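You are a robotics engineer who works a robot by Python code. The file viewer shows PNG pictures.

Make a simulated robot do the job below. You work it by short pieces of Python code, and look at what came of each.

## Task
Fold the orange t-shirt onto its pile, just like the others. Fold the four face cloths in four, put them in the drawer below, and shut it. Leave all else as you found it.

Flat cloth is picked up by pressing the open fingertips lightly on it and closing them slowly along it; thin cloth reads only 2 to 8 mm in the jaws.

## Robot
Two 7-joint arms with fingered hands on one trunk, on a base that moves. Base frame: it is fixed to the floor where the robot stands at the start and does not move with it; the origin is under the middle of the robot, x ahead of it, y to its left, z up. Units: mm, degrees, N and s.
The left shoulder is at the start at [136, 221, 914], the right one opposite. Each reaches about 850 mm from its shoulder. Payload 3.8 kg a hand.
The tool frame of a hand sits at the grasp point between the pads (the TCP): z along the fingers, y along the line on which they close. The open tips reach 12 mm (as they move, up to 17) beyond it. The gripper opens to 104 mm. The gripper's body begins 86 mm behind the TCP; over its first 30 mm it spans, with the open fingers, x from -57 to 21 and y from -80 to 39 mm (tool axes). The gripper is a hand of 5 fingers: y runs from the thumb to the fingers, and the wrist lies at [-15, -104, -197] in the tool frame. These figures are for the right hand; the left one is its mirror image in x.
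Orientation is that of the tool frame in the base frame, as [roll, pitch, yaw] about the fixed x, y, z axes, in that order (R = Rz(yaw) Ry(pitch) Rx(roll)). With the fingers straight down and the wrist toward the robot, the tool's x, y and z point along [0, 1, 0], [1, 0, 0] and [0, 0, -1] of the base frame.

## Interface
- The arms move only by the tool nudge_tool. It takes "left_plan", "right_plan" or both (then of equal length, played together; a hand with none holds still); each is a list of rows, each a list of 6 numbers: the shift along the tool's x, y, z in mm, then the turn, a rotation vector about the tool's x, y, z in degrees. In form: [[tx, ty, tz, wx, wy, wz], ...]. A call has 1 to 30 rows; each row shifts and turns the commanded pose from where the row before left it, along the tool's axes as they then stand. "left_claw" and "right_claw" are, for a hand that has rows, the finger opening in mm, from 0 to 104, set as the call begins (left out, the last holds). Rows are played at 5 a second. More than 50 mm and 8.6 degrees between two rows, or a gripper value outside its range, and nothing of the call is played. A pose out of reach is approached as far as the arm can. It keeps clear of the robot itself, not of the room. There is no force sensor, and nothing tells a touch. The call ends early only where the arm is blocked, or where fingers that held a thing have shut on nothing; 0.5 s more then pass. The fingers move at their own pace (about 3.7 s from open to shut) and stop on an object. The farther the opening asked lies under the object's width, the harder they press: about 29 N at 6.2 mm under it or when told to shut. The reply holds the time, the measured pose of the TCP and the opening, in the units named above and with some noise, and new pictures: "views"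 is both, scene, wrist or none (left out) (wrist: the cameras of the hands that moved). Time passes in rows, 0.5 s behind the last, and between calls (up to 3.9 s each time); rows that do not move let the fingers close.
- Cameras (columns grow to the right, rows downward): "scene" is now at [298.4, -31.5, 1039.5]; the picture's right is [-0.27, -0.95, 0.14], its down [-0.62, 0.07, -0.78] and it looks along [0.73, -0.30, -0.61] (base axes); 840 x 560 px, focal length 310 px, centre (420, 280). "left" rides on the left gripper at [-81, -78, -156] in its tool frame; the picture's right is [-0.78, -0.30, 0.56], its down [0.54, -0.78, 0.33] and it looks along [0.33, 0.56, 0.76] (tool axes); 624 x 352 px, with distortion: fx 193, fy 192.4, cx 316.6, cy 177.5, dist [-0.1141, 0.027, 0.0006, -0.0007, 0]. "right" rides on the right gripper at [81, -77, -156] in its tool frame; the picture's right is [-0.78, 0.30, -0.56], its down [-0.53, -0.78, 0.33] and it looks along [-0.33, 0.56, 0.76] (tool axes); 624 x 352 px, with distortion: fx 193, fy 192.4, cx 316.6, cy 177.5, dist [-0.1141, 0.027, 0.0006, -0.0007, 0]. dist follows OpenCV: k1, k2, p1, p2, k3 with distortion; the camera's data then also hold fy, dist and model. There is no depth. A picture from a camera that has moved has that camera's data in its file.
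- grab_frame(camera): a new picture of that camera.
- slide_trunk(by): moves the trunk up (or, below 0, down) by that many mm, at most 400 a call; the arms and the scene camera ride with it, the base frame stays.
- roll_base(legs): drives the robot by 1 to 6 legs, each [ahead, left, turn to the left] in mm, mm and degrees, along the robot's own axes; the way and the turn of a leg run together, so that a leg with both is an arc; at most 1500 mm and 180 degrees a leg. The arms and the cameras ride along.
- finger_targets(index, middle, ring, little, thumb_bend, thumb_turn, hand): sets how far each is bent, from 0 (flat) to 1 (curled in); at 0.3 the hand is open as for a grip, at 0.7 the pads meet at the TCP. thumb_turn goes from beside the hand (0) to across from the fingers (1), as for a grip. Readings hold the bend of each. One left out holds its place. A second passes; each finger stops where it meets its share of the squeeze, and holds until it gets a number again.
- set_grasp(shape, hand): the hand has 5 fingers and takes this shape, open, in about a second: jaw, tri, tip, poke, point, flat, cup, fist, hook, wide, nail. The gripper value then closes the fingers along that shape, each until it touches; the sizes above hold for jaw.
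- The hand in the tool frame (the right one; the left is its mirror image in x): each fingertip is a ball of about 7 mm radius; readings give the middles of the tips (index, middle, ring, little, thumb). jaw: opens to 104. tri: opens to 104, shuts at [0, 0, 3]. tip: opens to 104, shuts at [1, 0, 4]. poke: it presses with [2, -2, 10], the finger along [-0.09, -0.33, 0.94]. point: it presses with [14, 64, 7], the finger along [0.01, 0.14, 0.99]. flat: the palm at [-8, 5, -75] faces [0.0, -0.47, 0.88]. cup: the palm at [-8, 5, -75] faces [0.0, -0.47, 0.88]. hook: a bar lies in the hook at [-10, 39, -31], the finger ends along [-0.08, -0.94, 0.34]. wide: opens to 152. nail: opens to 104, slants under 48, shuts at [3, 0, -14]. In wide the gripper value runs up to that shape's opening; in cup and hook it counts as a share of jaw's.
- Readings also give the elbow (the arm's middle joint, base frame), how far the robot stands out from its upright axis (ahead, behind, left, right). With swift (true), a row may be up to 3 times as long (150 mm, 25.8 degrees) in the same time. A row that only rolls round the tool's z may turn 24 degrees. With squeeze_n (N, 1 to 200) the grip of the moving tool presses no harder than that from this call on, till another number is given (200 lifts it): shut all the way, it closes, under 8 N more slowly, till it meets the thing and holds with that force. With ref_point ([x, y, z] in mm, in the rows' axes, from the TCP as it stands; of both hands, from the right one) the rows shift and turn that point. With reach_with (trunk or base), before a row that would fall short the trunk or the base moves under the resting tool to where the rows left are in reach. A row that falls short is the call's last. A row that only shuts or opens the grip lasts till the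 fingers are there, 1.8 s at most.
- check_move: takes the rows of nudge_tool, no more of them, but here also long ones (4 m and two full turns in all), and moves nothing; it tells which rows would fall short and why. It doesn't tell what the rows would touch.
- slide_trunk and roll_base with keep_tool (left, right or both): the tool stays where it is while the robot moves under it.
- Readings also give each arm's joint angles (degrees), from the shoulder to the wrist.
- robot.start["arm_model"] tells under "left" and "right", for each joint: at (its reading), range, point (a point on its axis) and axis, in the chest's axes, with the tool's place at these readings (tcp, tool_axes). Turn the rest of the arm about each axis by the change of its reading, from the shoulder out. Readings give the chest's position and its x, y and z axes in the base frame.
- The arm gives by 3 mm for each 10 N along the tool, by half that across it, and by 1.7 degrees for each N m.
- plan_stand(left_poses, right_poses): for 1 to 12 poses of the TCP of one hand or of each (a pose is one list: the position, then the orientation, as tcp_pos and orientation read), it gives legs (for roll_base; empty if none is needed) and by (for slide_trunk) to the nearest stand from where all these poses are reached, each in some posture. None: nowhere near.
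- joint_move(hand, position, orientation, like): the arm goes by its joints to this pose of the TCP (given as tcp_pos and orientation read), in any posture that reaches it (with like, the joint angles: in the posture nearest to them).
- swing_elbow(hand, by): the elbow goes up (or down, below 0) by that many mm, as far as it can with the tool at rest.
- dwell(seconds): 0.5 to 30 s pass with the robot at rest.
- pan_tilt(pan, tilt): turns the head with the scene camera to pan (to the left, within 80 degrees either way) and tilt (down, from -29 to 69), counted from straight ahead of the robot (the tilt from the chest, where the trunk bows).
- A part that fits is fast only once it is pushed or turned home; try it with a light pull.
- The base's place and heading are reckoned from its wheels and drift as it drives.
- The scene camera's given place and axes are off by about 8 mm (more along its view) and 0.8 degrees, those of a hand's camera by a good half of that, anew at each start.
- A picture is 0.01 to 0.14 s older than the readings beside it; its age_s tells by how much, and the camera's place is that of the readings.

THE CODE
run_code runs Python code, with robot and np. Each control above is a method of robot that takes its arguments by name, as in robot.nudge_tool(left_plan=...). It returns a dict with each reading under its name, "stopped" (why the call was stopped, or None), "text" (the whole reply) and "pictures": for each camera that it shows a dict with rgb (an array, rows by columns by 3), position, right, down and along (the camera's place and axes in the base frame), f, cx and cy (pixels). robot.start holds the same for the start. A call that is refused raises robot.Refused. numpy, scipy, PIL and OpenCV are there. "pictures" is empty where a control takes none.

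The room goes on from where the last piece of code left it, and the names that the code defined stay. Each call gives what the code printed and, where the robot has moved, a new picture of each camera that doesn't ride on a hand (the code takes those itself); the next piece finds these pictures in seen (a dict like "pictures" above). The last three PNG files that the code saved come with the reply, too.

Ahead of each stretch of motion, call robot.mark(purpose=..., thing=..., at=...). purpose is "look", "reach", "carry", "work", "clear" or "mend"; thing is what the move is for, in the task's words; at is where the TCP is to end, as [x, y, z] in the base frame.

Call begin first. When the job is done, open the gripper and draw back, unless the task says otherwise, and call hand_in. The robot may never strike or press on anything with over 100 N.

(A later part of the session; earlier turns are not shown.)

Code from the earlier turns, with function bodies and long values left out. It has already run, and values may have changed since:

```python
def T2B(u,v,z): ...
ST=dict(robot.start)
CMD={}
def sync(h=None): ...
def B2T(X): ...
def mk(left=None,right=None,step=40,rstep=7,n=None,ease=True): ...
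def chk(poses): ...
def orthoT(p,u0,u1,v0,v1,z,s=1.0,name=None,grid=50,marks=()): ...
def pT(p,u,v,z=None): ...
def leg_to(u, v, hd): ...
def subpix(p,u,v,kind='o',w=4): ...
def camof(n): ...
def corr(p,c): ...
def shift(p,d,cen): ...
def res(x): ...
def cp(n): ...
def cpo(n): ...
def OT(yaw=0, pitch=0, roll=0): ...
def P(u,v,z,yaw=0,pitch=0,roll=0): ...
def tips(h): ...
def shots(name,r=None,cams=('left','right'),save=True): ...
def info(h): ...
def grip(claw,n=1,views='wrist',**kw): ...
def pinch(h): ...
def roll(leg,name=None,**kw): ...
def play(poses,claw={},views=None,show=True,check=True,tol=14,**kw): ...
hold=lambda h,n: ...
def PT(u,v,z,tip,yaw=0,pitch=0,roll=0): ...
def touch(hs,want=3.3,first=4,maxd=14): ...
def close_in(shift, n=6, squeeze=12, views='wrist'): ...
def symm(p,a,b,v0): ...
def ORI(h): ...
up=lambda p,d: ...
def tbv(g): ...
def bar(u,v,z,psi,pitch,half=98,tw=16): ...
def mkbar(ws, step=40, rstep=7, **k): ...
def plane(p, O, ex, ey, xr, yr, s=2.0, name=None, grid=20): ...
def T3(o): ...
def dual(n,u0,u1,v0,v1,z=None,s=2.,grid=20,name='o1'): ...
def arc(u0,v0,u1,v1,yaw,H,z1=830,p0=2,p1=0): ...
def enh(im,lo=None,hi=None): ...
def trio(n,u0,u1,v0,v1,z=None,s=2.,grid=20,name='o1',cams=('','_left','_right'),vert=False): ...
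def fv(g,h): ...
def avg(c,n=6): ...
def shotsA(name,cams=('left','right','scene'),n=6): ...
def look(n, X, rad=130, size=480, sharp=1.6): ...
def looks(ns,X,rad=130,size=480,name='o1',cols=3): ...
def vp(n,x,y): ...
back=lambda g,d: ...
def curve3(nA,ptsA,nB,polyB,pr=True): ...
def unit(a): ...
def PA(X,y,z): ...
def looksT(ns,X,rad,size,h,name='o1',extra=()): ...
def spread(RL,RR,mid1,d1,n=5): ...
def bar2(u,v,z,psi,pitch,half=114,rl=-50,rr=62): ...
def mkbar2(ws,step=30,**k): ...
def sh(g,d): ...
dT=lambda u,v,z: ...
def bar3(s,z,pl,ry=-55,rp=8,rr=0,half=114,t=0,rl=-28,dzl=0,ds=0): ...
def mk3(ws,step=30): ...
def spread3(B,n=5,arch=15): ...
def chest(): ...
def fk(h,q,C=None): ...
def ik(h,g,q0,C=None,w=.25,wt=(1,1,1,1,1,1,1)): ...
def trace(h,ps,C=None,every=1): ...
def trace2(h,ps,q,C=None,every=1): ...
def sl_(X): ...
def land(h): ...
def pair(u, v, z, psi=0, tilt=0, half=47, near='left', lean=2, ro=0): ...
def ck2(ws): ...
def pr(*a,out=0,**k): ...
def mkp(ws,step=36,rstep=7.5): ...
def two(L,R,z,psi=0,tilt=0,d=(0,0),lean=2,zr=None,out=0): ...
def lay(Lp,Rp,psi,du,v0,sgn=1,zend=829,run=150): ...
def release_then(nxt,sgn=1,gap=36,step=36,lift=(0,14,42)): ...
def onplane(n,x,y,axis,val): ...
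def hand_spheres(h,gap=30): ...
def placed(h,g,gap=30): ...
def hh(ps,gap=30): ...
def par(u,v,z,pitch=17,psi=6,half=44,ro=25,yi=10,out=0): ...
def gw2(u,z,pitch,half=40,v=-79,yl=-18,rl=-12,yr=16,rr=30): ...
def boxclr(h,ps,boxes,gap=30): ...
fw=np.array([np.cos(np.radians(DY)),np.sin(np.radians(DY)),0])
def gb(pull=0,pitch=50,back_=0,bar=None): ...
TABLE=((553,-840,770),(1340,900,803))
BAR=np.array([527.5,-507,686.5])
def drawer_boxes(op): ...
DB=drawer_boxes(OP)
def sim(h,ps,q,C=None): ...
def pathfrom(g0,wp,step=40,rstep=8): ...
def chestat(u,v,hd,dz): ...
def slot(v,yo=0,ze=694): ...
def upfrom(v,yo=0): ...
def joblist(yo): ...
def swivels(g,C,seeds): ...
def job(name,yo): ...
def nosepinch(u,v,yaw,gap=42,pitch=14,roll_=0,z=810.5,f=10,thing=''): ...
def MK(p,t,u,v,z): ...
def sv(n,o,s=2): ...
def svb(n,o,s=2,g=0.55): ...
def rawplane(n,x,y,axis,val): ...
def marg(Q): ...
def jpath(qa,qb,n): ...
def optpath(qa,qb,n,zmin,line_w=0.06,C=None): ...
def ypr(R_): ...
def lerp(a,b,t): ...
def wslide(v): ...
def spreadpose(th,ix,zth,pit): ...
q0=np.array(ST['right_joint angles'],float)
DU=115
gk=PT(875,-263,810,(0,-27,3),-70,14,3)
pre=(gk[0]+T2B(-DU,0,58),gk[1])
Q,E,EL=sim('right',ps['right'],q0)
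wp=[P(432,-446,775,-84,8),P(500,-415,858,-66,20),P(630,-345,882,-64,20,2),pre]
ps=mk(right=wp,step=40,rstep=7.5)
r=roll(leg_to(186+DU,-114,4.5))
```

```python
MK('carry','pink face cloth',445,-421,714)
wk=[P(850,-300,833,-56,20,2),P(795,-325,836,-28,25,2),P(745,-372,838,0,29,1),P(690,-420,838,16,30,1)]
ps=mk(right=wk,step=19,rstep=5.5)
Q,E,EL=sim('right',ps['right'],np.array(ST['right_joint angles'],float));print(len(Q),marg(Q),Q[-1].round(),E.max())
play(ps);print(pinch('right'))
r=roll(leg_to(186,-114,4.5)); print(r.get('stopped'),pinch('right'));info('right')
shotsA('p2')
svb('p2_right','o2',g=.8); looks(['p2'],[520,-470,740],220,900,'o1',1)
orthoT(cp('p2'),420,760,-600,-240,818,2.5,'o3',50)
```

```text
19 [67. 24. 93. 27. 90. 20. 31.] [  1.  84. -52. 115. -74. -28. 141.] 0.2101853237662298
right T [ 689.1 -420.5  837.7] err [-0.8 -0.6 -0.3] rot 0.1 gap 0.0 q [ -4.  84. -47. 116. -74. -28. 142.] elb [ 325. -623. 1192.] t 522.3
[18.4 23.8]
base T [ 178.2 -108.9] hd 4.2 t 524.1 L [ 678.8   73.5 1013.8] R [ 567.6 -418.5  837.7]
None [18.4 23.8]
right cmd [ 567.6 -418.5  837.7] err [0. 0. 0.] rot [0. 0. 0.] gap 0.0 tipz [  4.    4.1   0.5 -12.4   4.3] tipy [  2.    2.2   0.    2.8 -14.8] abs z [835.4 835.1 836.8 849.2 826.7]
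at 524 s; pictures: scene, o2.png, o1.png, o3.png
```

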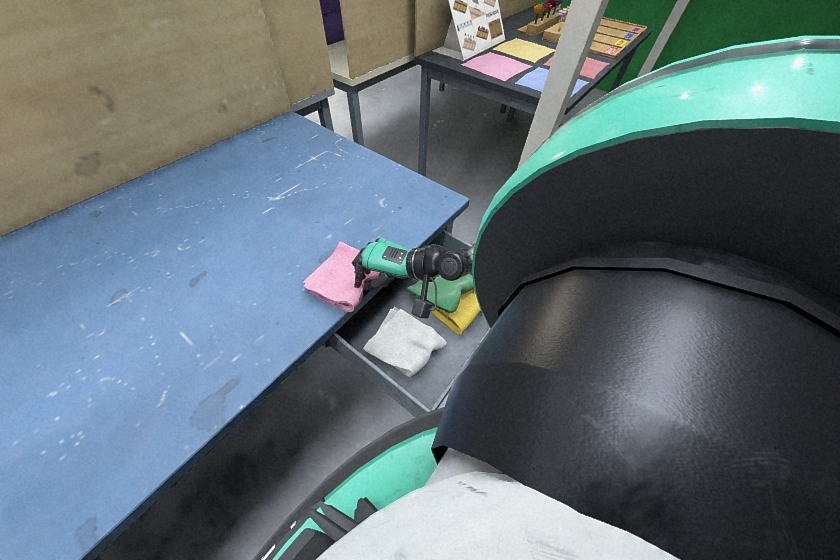

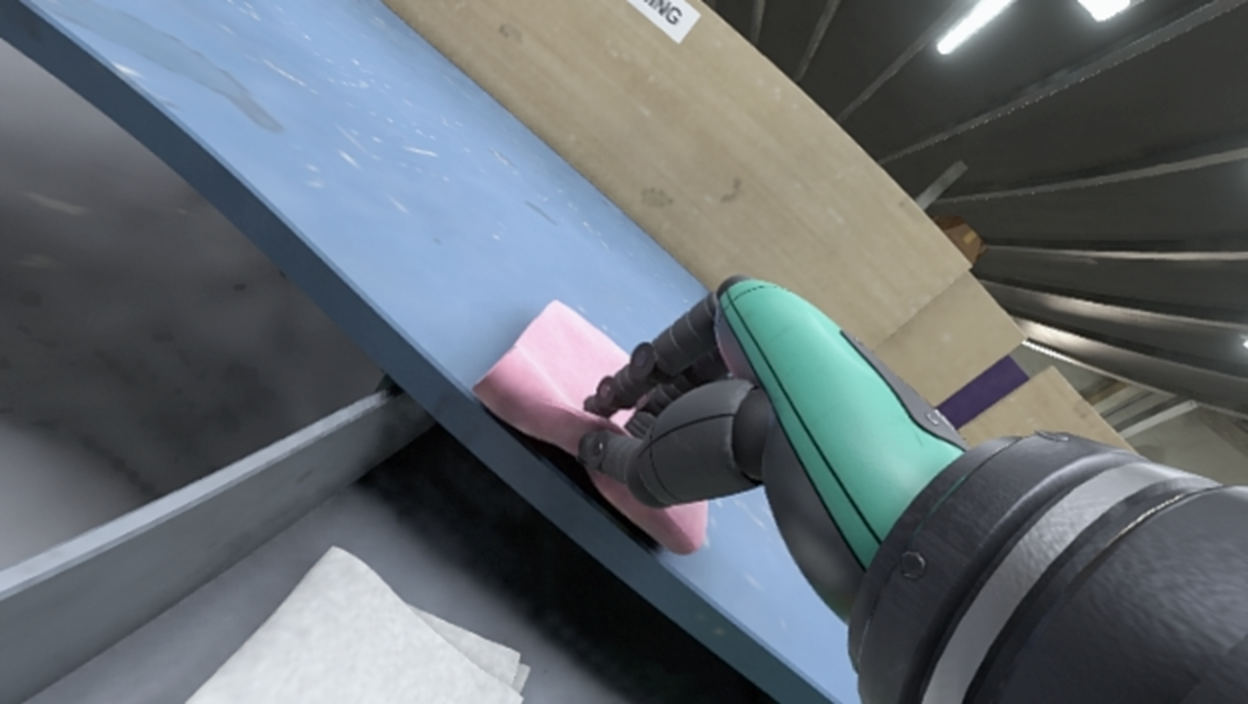

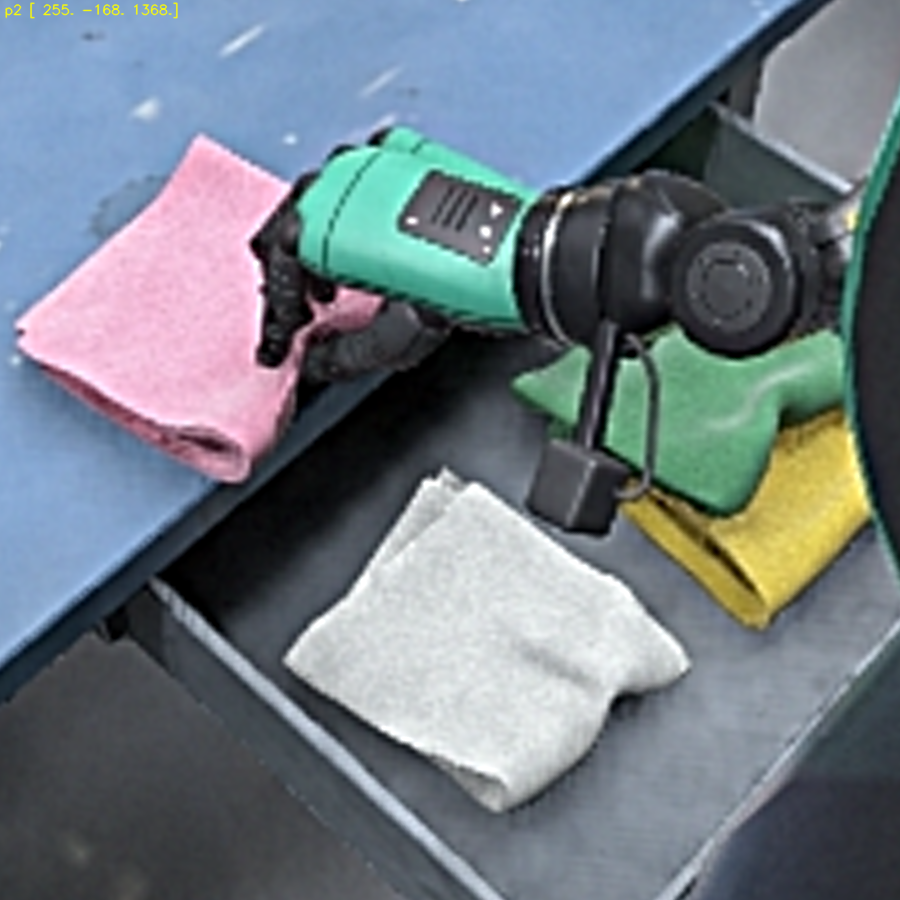

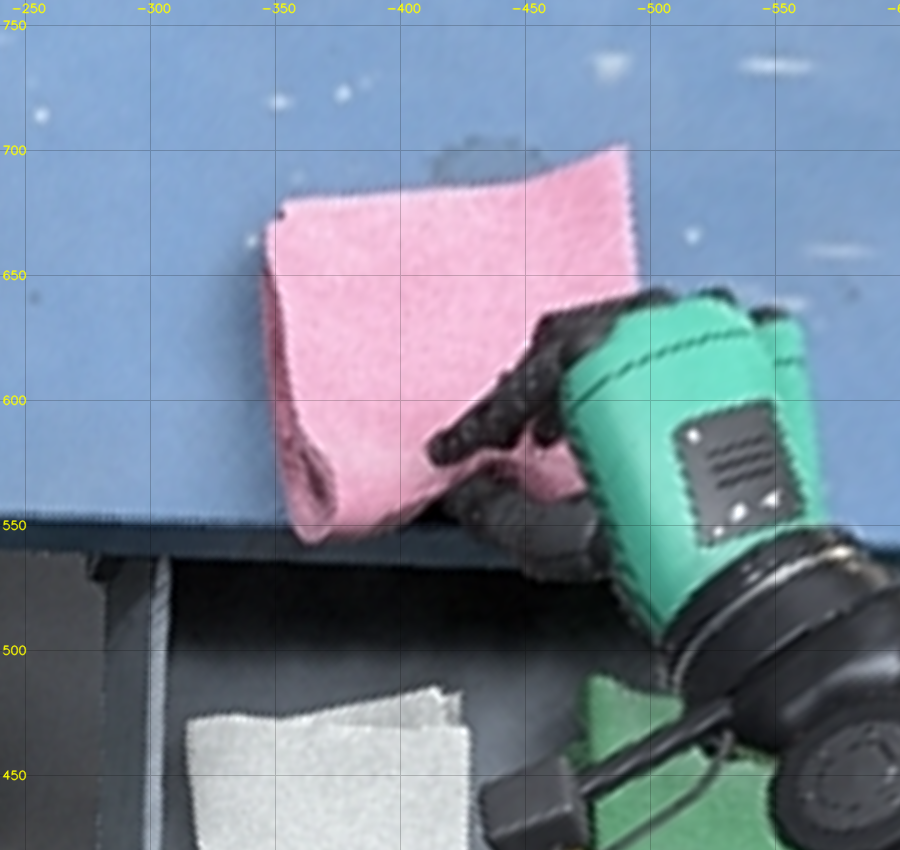

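```python
orthoT(cp('p2'),330,590,-580,-320,675,3.5,'o3',20)
looks(['p2'],[450,-430,675],110,900,'o1',1)
```

```text
at 524 s; pictures: o3.png, o1.png
```

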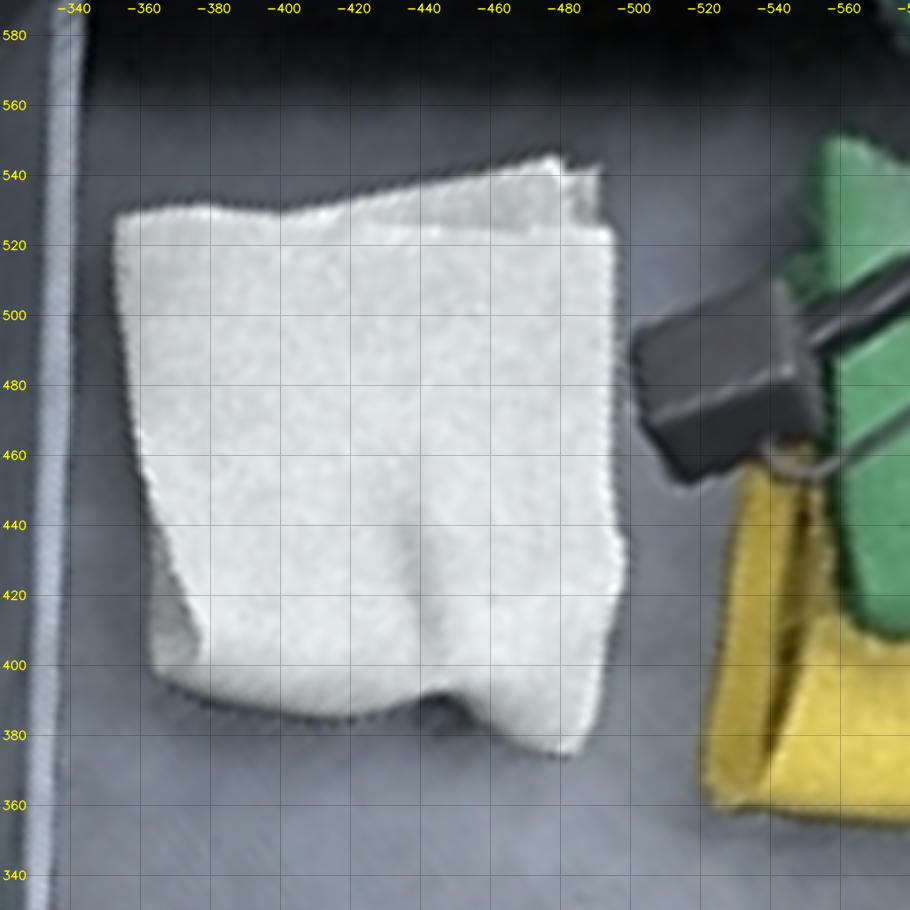

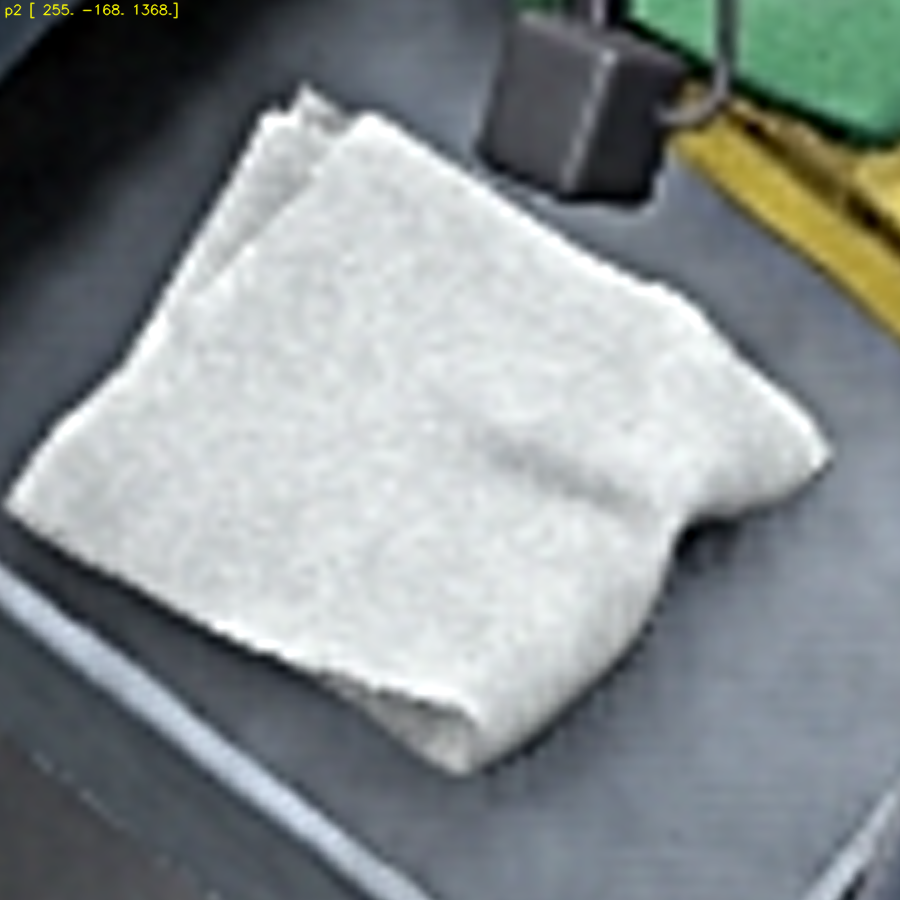

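```python
ps=mk(right=[P(530,-420,826,14,29,1),P(514,-421,805,14,28,1),P(501,-421,765,14,26,1),P(489,-421,716,14,21,1),P(463,-421,711,14,16,1),P(436,-421,709,14,13,1)],step=17,rstep=4.5)
print(len(ps['right']),boxclr('right',ps['right'],DB+[TABLE],gap=0))
play(ps);print(pinch('right'))
shotsA('p3')
svb('p3_right','o2',g=.8); looks(['p3'],[470,-470,690],180,900,'o1',1)
orthoT(cp('p3'),320,660,-740,-280,685,2.2,'o3',50)
```

```text
14 [20, 19, 18, 17, 20, 23, 23, 20, 21, 25, 36, 52, 53, 51]
right T [ 436.2 -421.2  709.4] err [ 0.2 -0.2  0.4] rot 0.4 gap 0.0 q [-12.  76. -55. 109. -69. -29. 131.] elb [ 180. -610. 1154.] t 527.2
[17.2 24.5]
at 527 s; pictures: scene, o2.png, o1.png, o3.png
```

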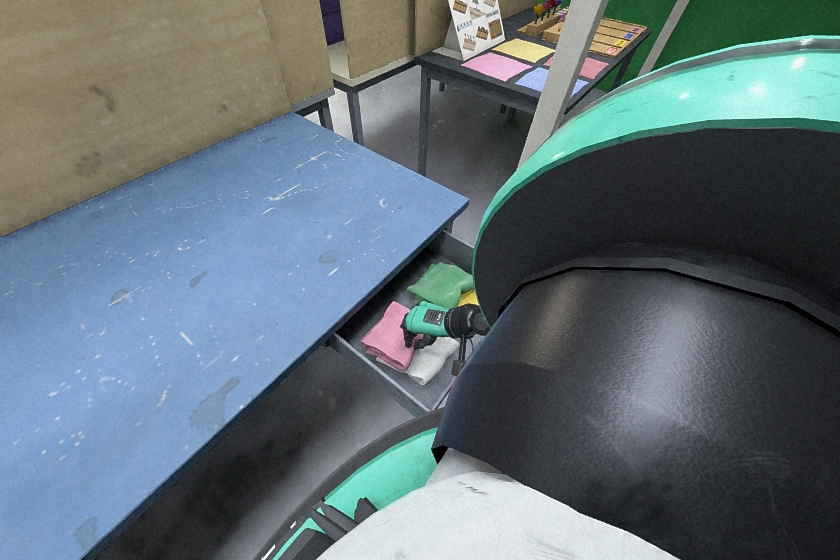

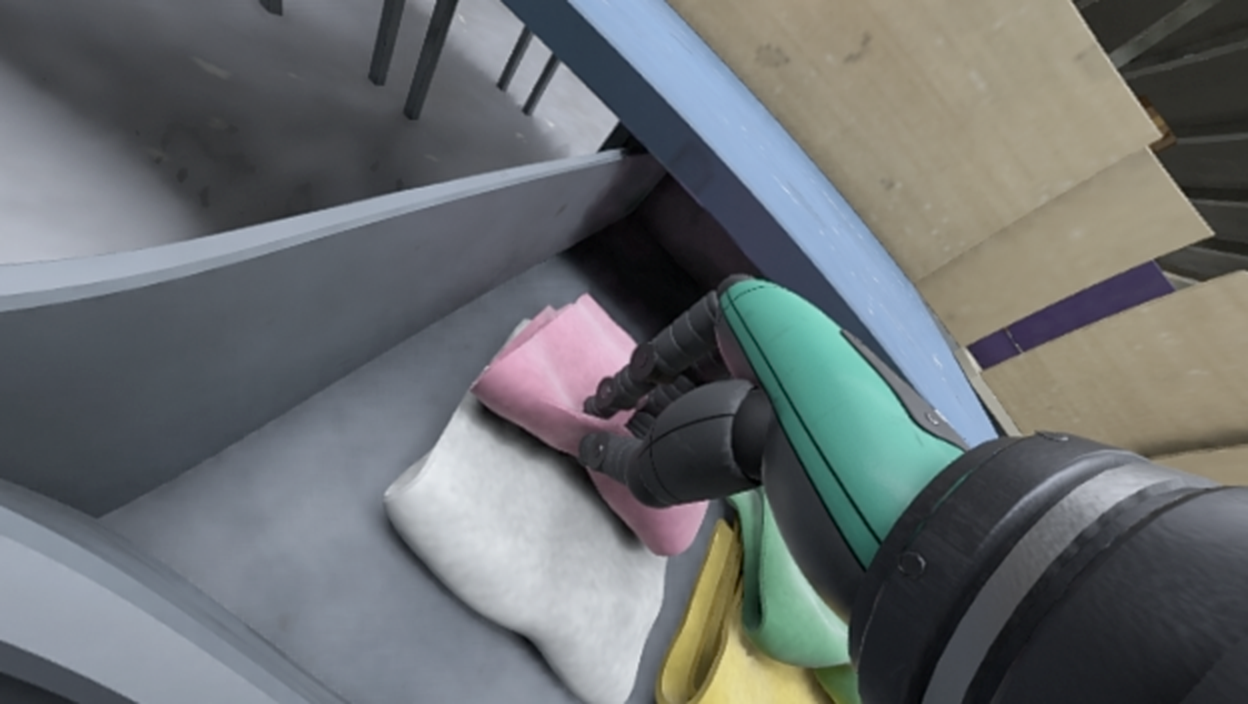

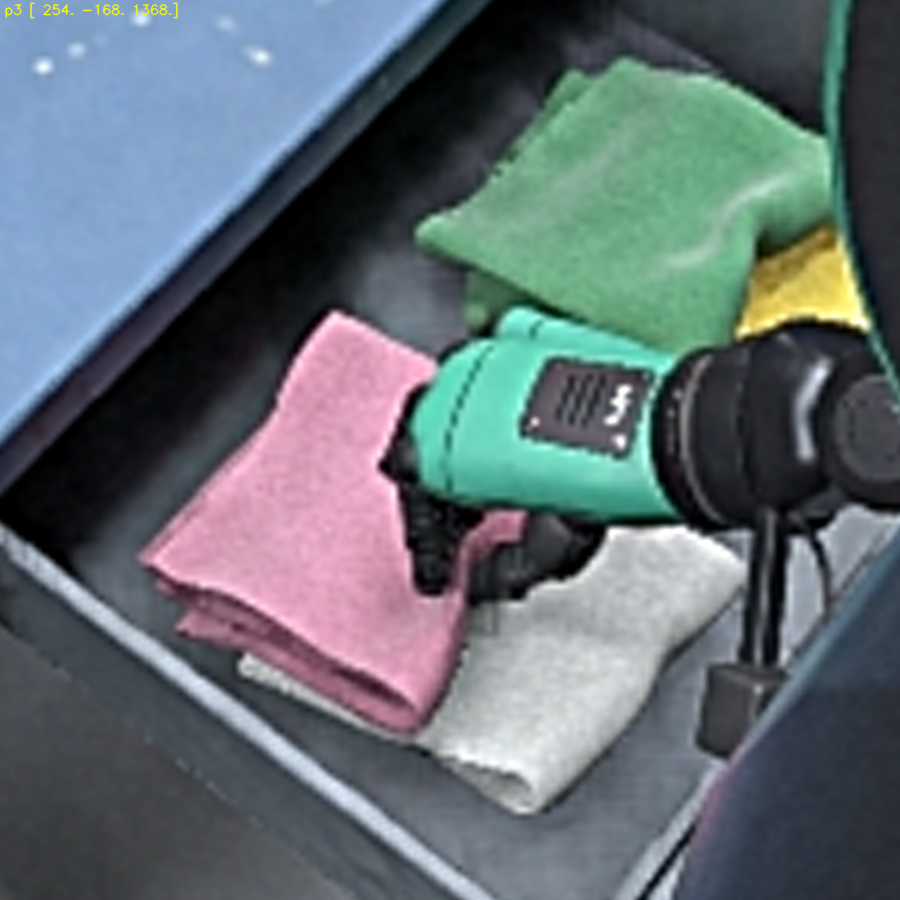

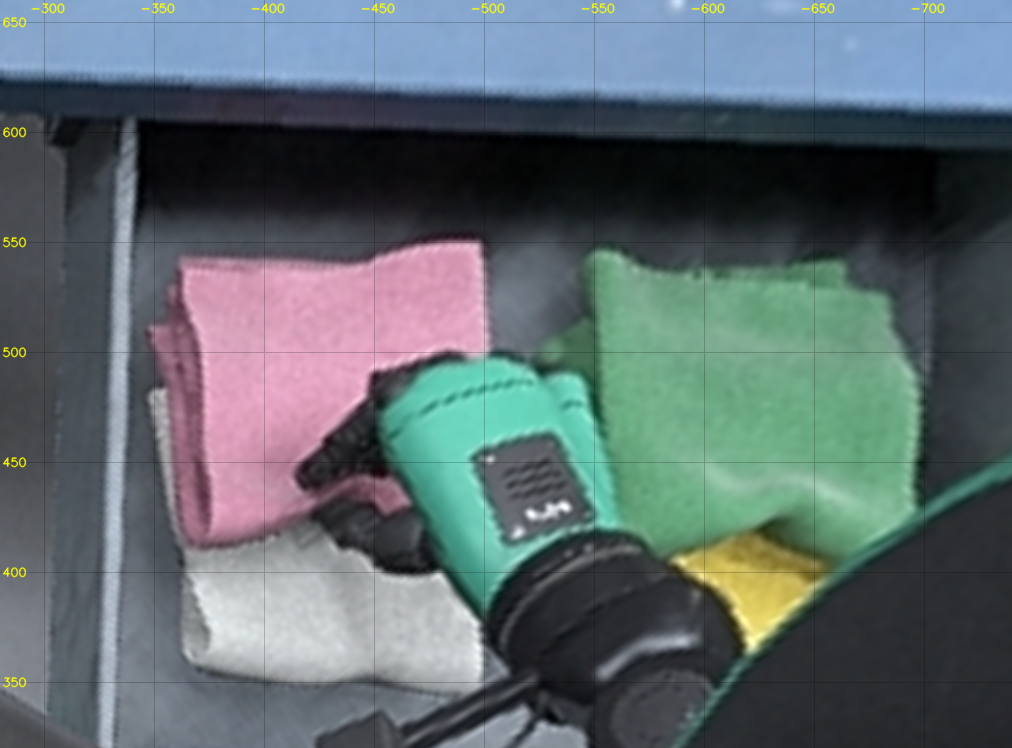

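```python
q0=np.array(ST['right_joint angles'],float)
rel=P(426,-421,712,14,13,1)
for pit in (40,46):
    wp=[P(432,-424,775,12,20),P(370,-455,830,5,26),P(255,-495,825,0,34),gb(289,pit,55),gb(289,pit,0)]
    ps=pathfrom(rel,wp,step=38,rstep=8);Q,E,EL=sim('right',ps,q0)
    for i in range(0,len(Q),2): print(B2T(ps[i][0]).round(),Q[i].round(),E[i].round(1),EL[i].round())
    print(pit,marg(Q),boxclr('right',ps,DB+[TABLE],gap=34))
    ps2=pathfrom(ps[-1],[gb(0,46,0)],step=40);Q2,E2,EL2=sim('right',ps2,Q[-1]);print(Q2[-1].round(),marg(Q2),E2.max())
    chk({'right':[rel]+ps+ps2})
```

```text
[ 430. -422.  730.] [-14.  80. -56. 113. -70. -34. 132.] 0.0 [ 183. -615. 1172.]
[ 428. -427.  788.] [-17.  90. -57. 123. -72. -46. 137.] 0.0 [ 195. -624. 1218.]
[ 371. -455.  830.] [-22.  99. -67. 129. -79. -67. 147.] 0.0 [ 207. -625. 1260.]
[ 299. -482.  828.] [-29.  95. -74. 121. -89. -83. 152.] 0.0 [ 193. -625. 1240.]
[ 245. -496.  819.] [-33.  87. -78. 111. -94. -94. 155.] 0.0 [ 167. -621. 1207.]
[ 217. -500.  744.] [-30.  69. -78.  88. -97. -95. 161.] 0.0 [ 122. -591. 1132.]
[ 234. -500.  689.] [-25.  58. -77.  73. -98. -92. 166.] 0.0 [ 113. -562. 1086.]
40 [33. 48. 69. 15. 66. 20.  5.] [51, 63, 73, 75, 64, 44, 38, 46, 55, 34, 33, 34, 16, 1]
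[  5.  52. -69.  65. -98. -62. 168.] [44. 75. 71. 63. 66. 27.  4.] 0.008348144183961901
every row is in reach
right fingertips at the last pose, as now bent (base frame): [[593.0, -434.0, 677.0], [595.0, -457.0, 677.0], [592.0, -474.0, 678.0], [587.0, -489.0, 688.0], [582.0, -441.0, 665.0]]
[ 430. -422.  730.] [-14.  80. -56. 113. -70. -34. 132.] 0.0 [ 183. -615. 1173.]
[ 428. -427.  789.] [-17.  90. -57. 123. -72. -47. 137.] 0.0 [ 195. -624. 1219.]
[ 370. -455.  830.] [-22.  99. -67. 128. -80. -67. 147.] 0.0 [ 207. -625. 1259.]
[ 298. -483.  828.] [-29.  95. -74. 121. -90. -83. 153.] 0.0 [ 192. -625. 1239.]
[ 244. -497.  817.] [-33.  86. -78. 109. -95. -95. 155.] 0.0 [ 163. -620. 1202.]
[ 213. -500.  741.] [ -30.   64.  -78.   81.  -99. -100.  163.] 0.0 [ 112. -580. 1115.]
[ 233. -500.  688.] [ -24.   53.  -77.   64. -100.  -98.  169.] 0.0 [ 106. -544. 1066.]
46 [33. 48. 69. 16. 64. 14.  2.] [51, 63, 73, 75, 63, 44, 38, 47, 55, 35, 37, 39, 18, 1]
[  5.  52. -69.  65. -98. -62. 168.] [45. 75. 71. 62. 64. 21.  3.] 0.00979532887240568
every row is in reach
right fingertips at the last pose, as now bent (base frame): [[593.0, -434.0, 677.0], [595.0, -457.0, 677.0], [592.0, -474.0, 678.0], [587.0, -489.0, 688.0], [582.0, -441.0, 665.0]]
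at 527 s; pictures: scene
```

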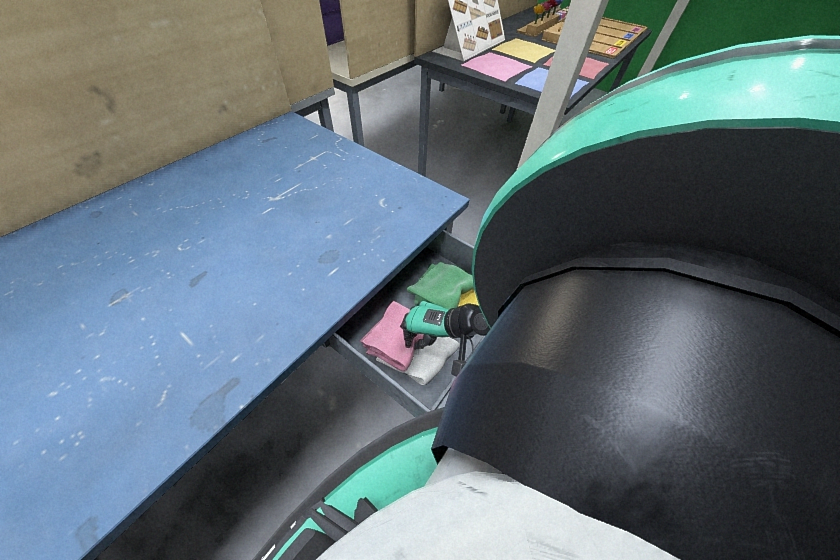

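```python
MK('clear','pink face cloth',370,-455,830)
g0=CMD['right']
rows=[lerp(g0,rel,(i+1)/6) for i in range(6)]
rows+=pathfrom(rel,[P(428,-424,770,12,18),P(365,-457,828,6,22),P(300,-482,832,2,24)],step=32,rstep=8)
play({'right':rows},claw={'right':36},show=True)
shotsA('d0')
svb('d0_right','o2',g=.8); looks(['d0'],[450,-520,690],220,1000,'o1',1)
orthoT(cp('d0'),300,620,-740,-300,690,2.4,'o3',50)
```

```text
right T [ 299.  -482.6  832.6] err [-0.9 -0.7  0.6] rot 0.2 gap 36.8 q [-28. 100. -74. 126. -85. -78. 152.] elb [ 209. -625. 1265.] t 530.6
at 531 s; pictures: scene, o2.png, o1.png, o3.png
```

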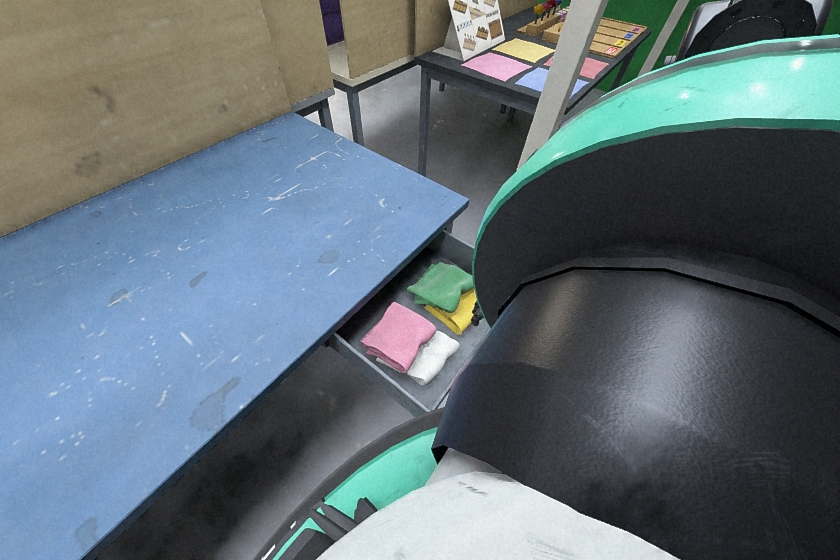

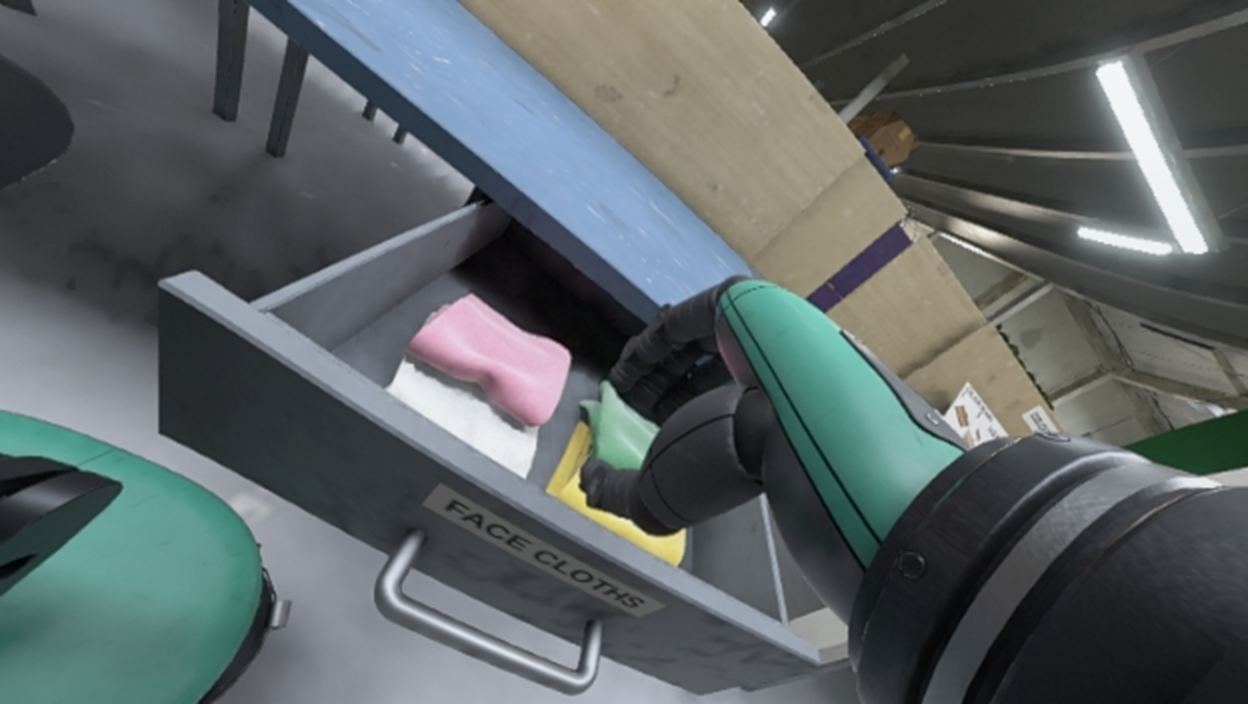

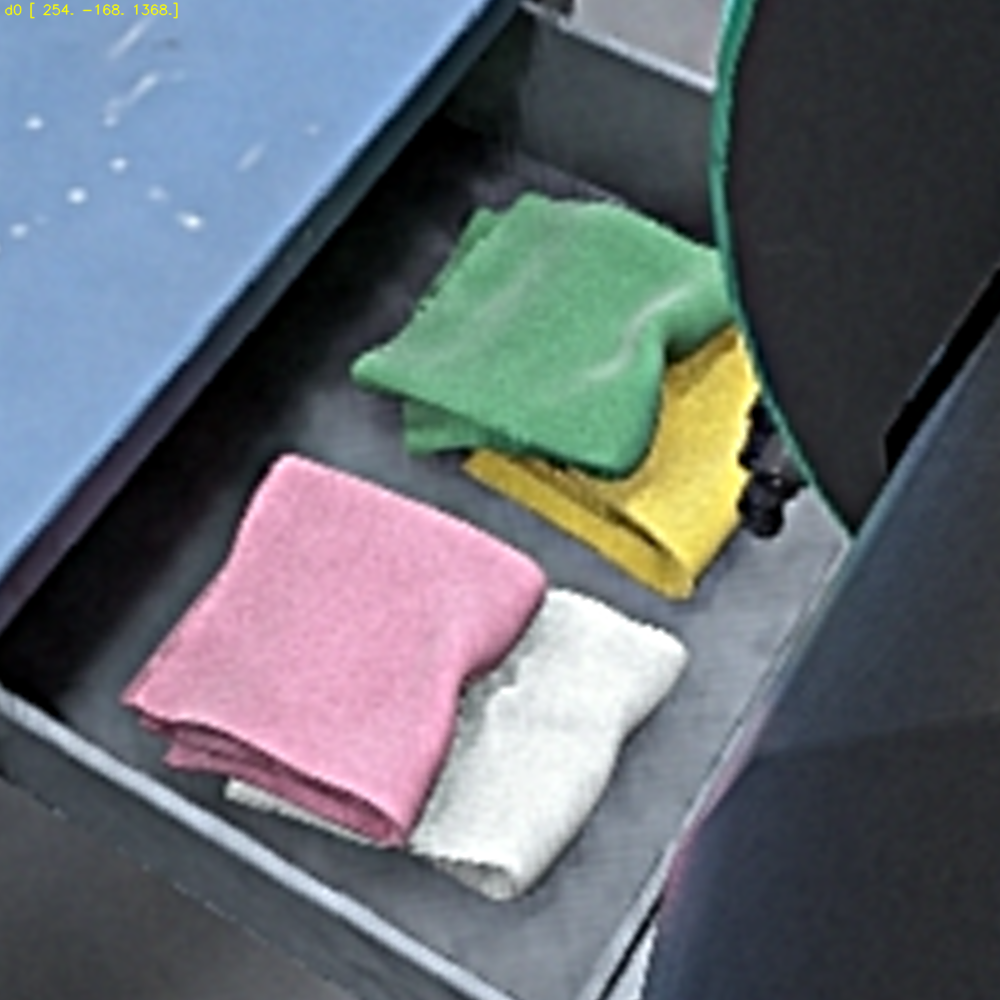

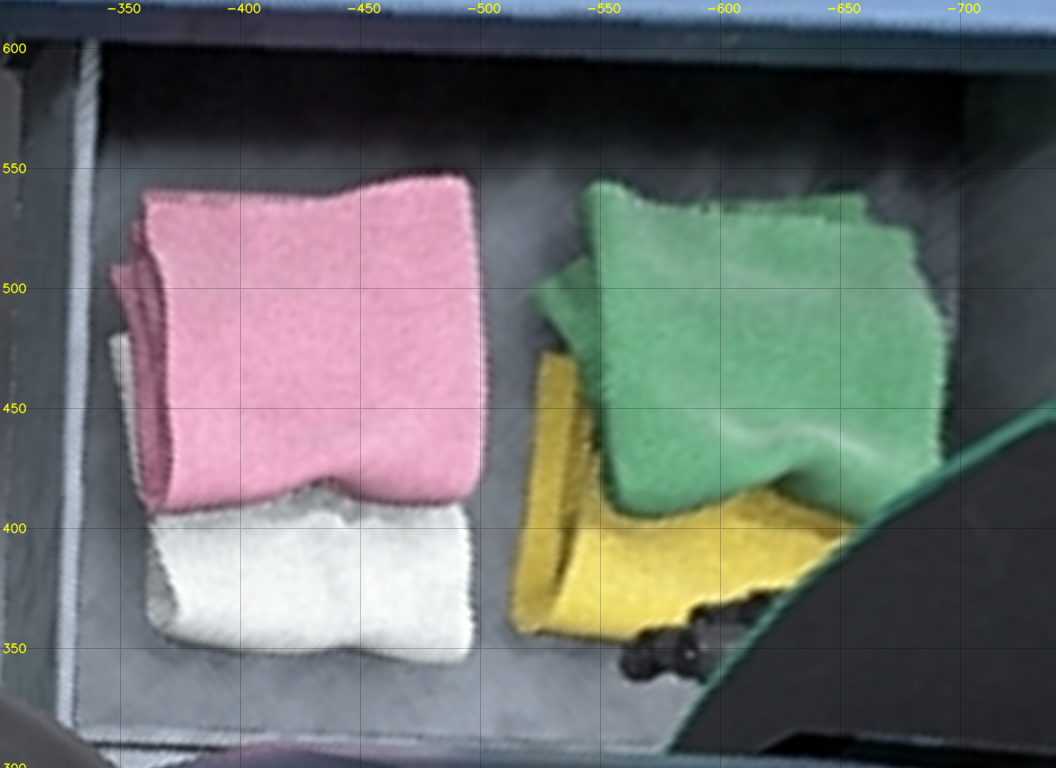

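```python
looks(['d0','m0_right','m2_right','d0_right','p3_right','m1_right'],[460,-620,700],120,620,'o1',3)
looks(['d0','d0_right'],[450,-430,695],120,800,'o2',2)
```

```text
at 531 s; pictures: o1.png, o2.png
```

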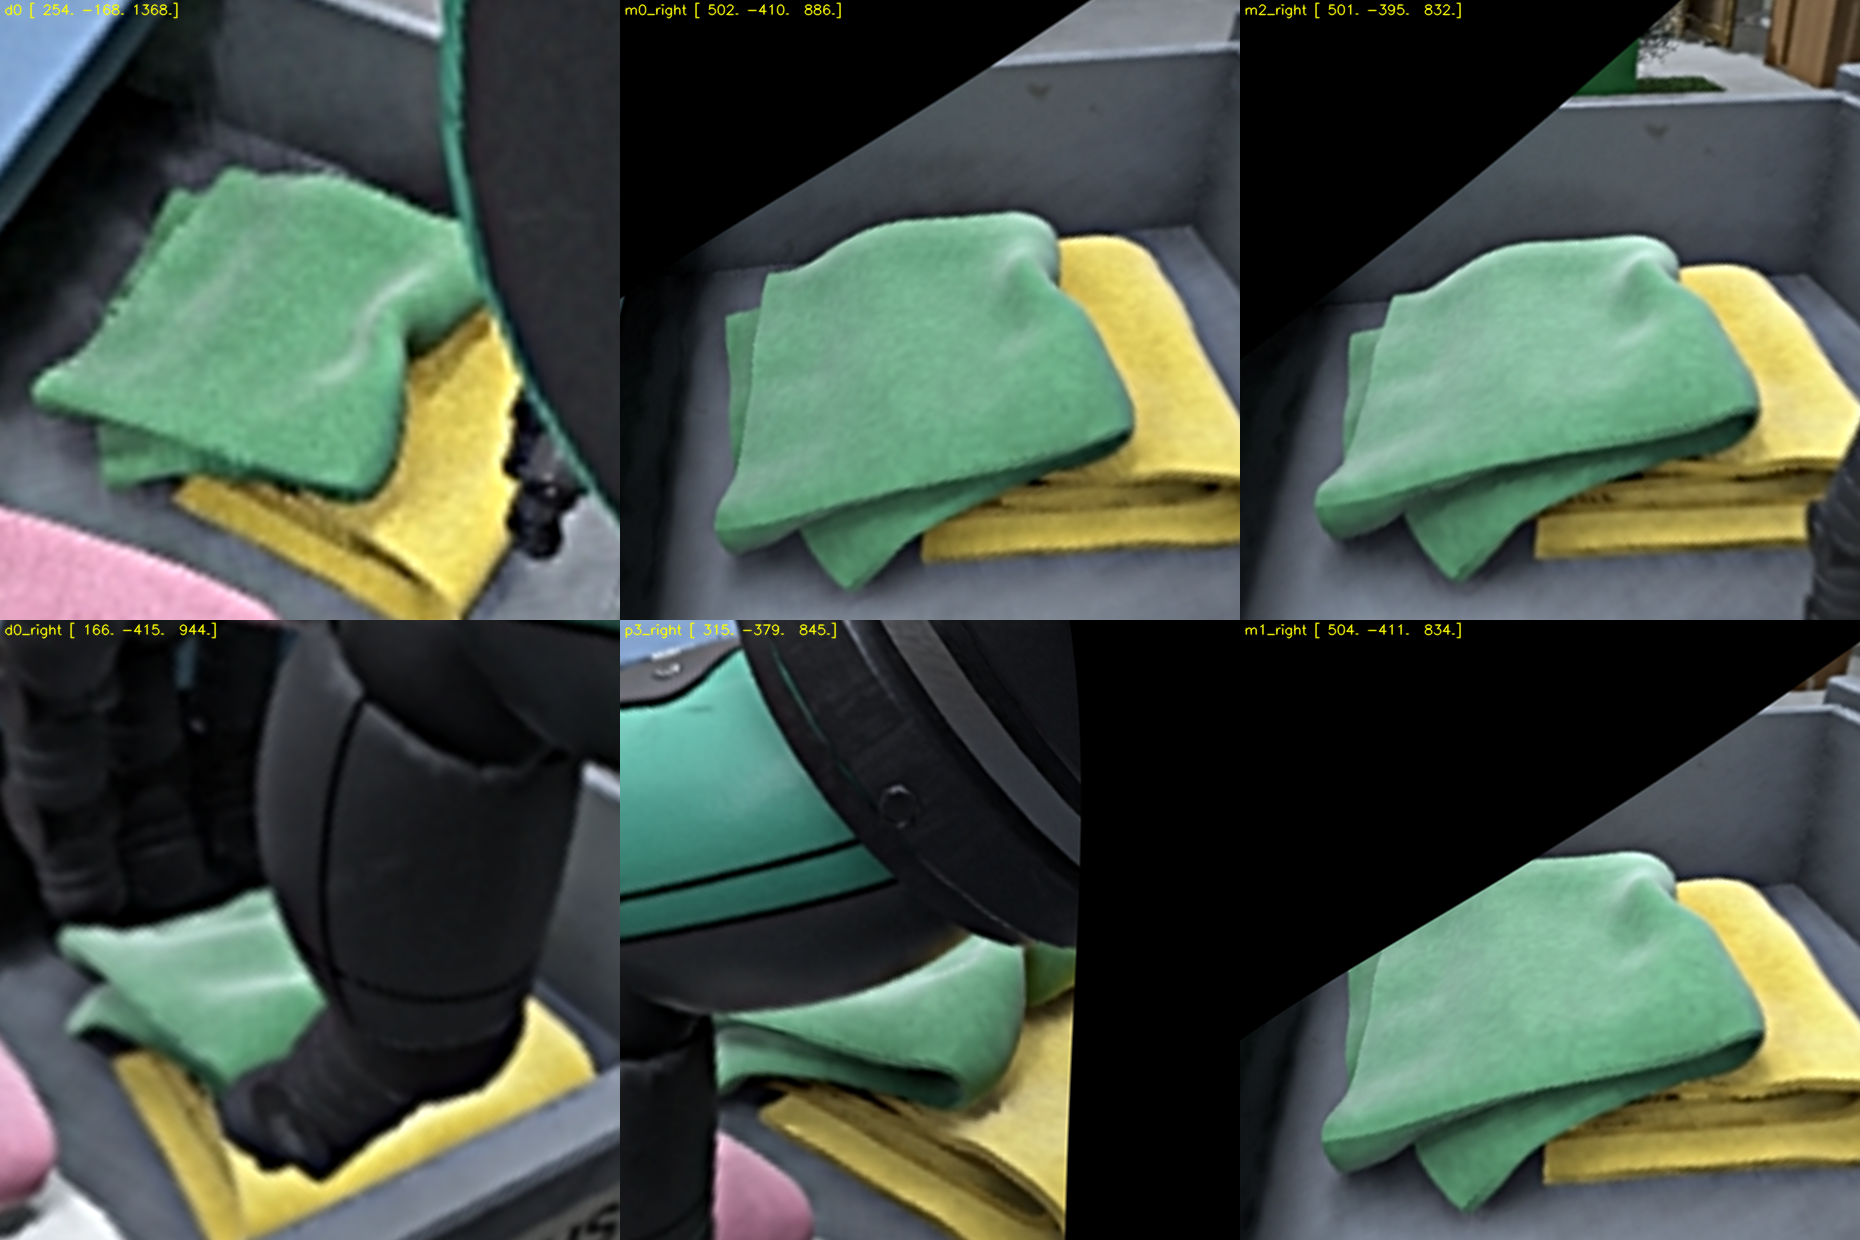

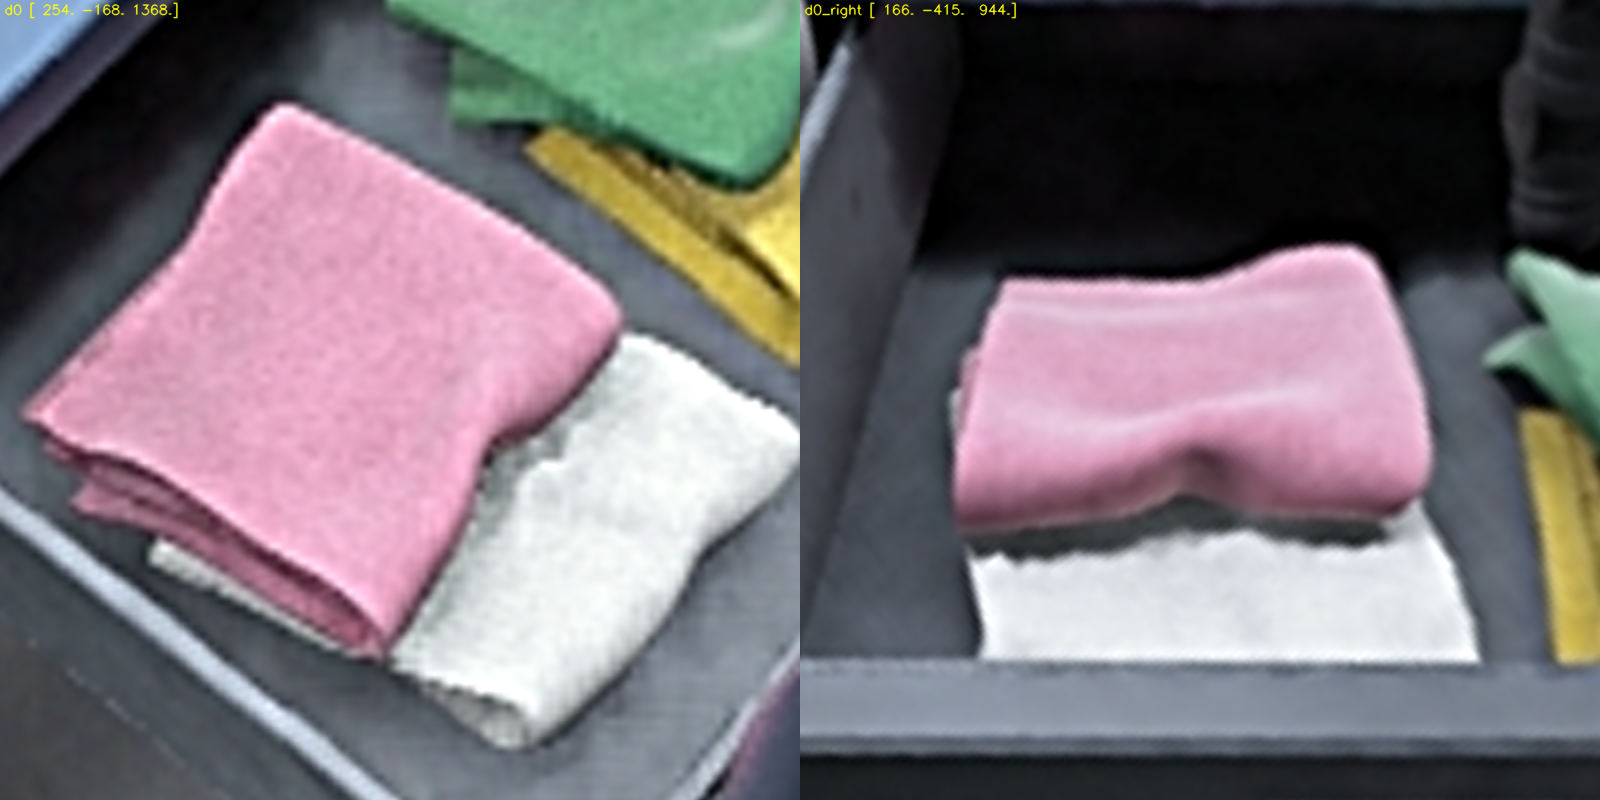

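```python
print('pink hump',T3([vp('d0',465,440),vp('d0_right',385,420)]), 'pink far corner',T3([vp('d0',288,108),vp('d0_right',545,250)]))
looks(['d0','m0_right','m2_right'],[460,-620,700],120,620,'o1',3)
print('green hump',T3([vp('d0',395,285),vp('m0_right',395,262),vp('m2_right',398,265)]))
for x,y in [(430,622),(480,648),(540,672)]: print(rawplane('d0_right',x/2,y/2,2,686.5))
print('face top',rawplane('d0_right',160/2,283/2,2,766),rawplane('d0_right',818/2,664/2,2,766))
print(B2T(gb(289,46,0)[0]),BAR-fw*289)
```

```text
pink hump (array([ 422. , -424.4,  712.2]), [0.1, 0.1]) pink far corner (array([ 542.5, -491.3,  686. ]), [4.0, 4.0])
green hump (array([ 426. , -628.1,  714.7]), [6.2, 2.7, 3.6])
[ 240.1 -471.4  686.5]
[ 236.6 -504.2  686.5]
[ 234.8 -545.6  686.5]
face top [ 290.8 -284.5  766. ] [ 265.  -730.3  766. ]
[ 250.03151014 -500.70335912  678.21346241] [ 238.57438591 -500.4433606   686.5       ]
at 531 s; pictures: o1.png
```

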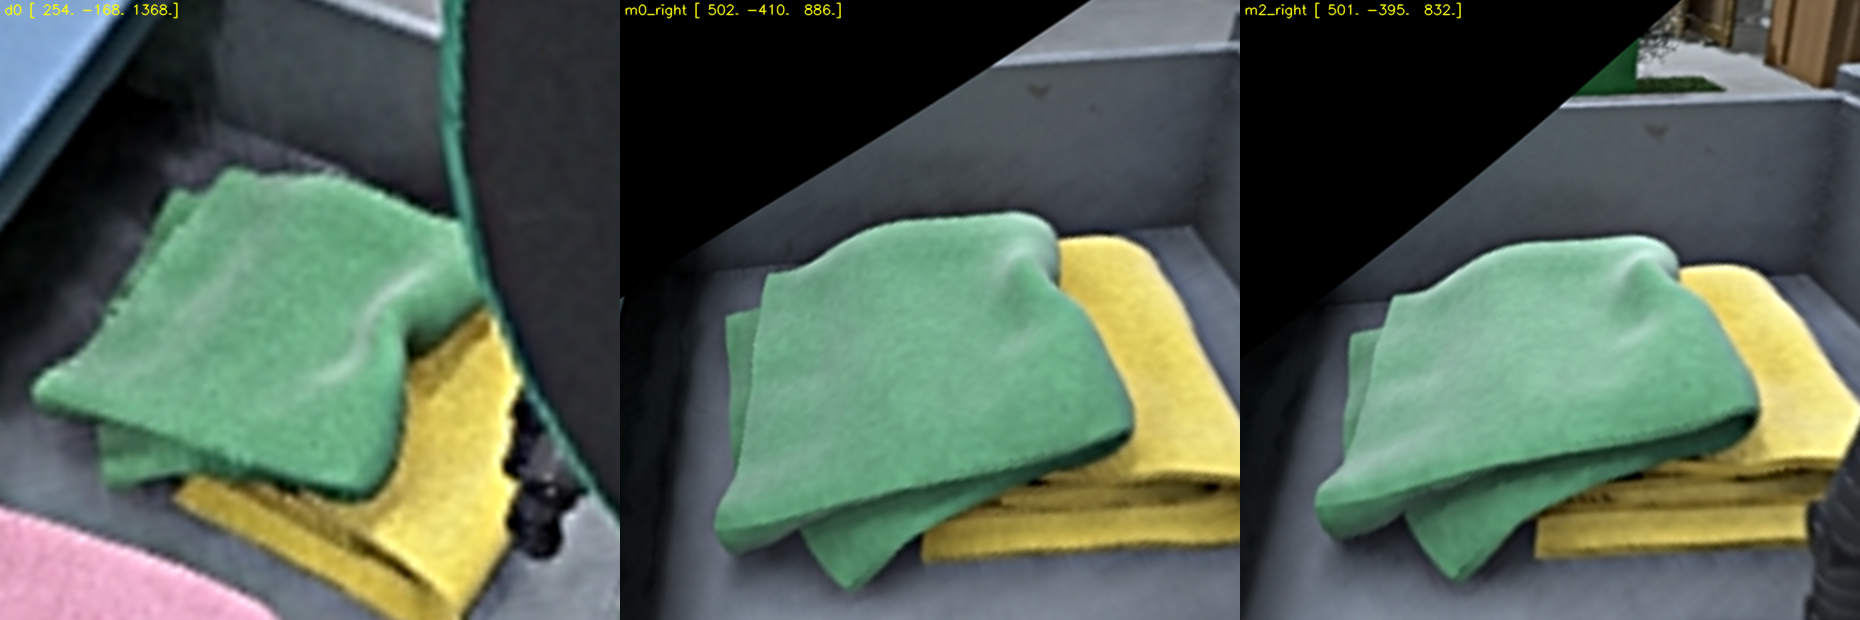

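```python
MK('reach','drawer',247,-501,681)
wp=[P(238,-496,815,0,34),gb(290,46,58),gb(290,46,4)]
ps=mk(right=wp,step=30,rstep=7)
print(len(ps['right']),boxclr('right',ps['right'],DB+[TABLE],gap=32))
play(ps,claw={'right':32});info('right')
shotsA('h0')
svb('h0_right','o2',g=.7)
```

```text
9 [45, 51, 53, 43, 38, 44, 39, 20, 6]
right T [ 246.1 -500.4  681.2] err [-0.1  0.2  0.2] rot 0.3 gap 34.3 q [ -23.   52.  -76.   63. -100.  -96.  170.] elb [ 109. -541. 1062.] t 532.9
right cmd [ 246.2 -500.6  681. ] err [-0.1  0.2  0.2] rot [ 0.1 -0.1  0.3] gap 34.3 tipz [  3.6   4.1  -0.4 -11.    1.9] tipy [ 23.4  22.5  22.7  25.5 -23.5] abs z [695.5 694.5 697.7 707.1 663. ]
at 533 s; pictures: scene, o2.png
```

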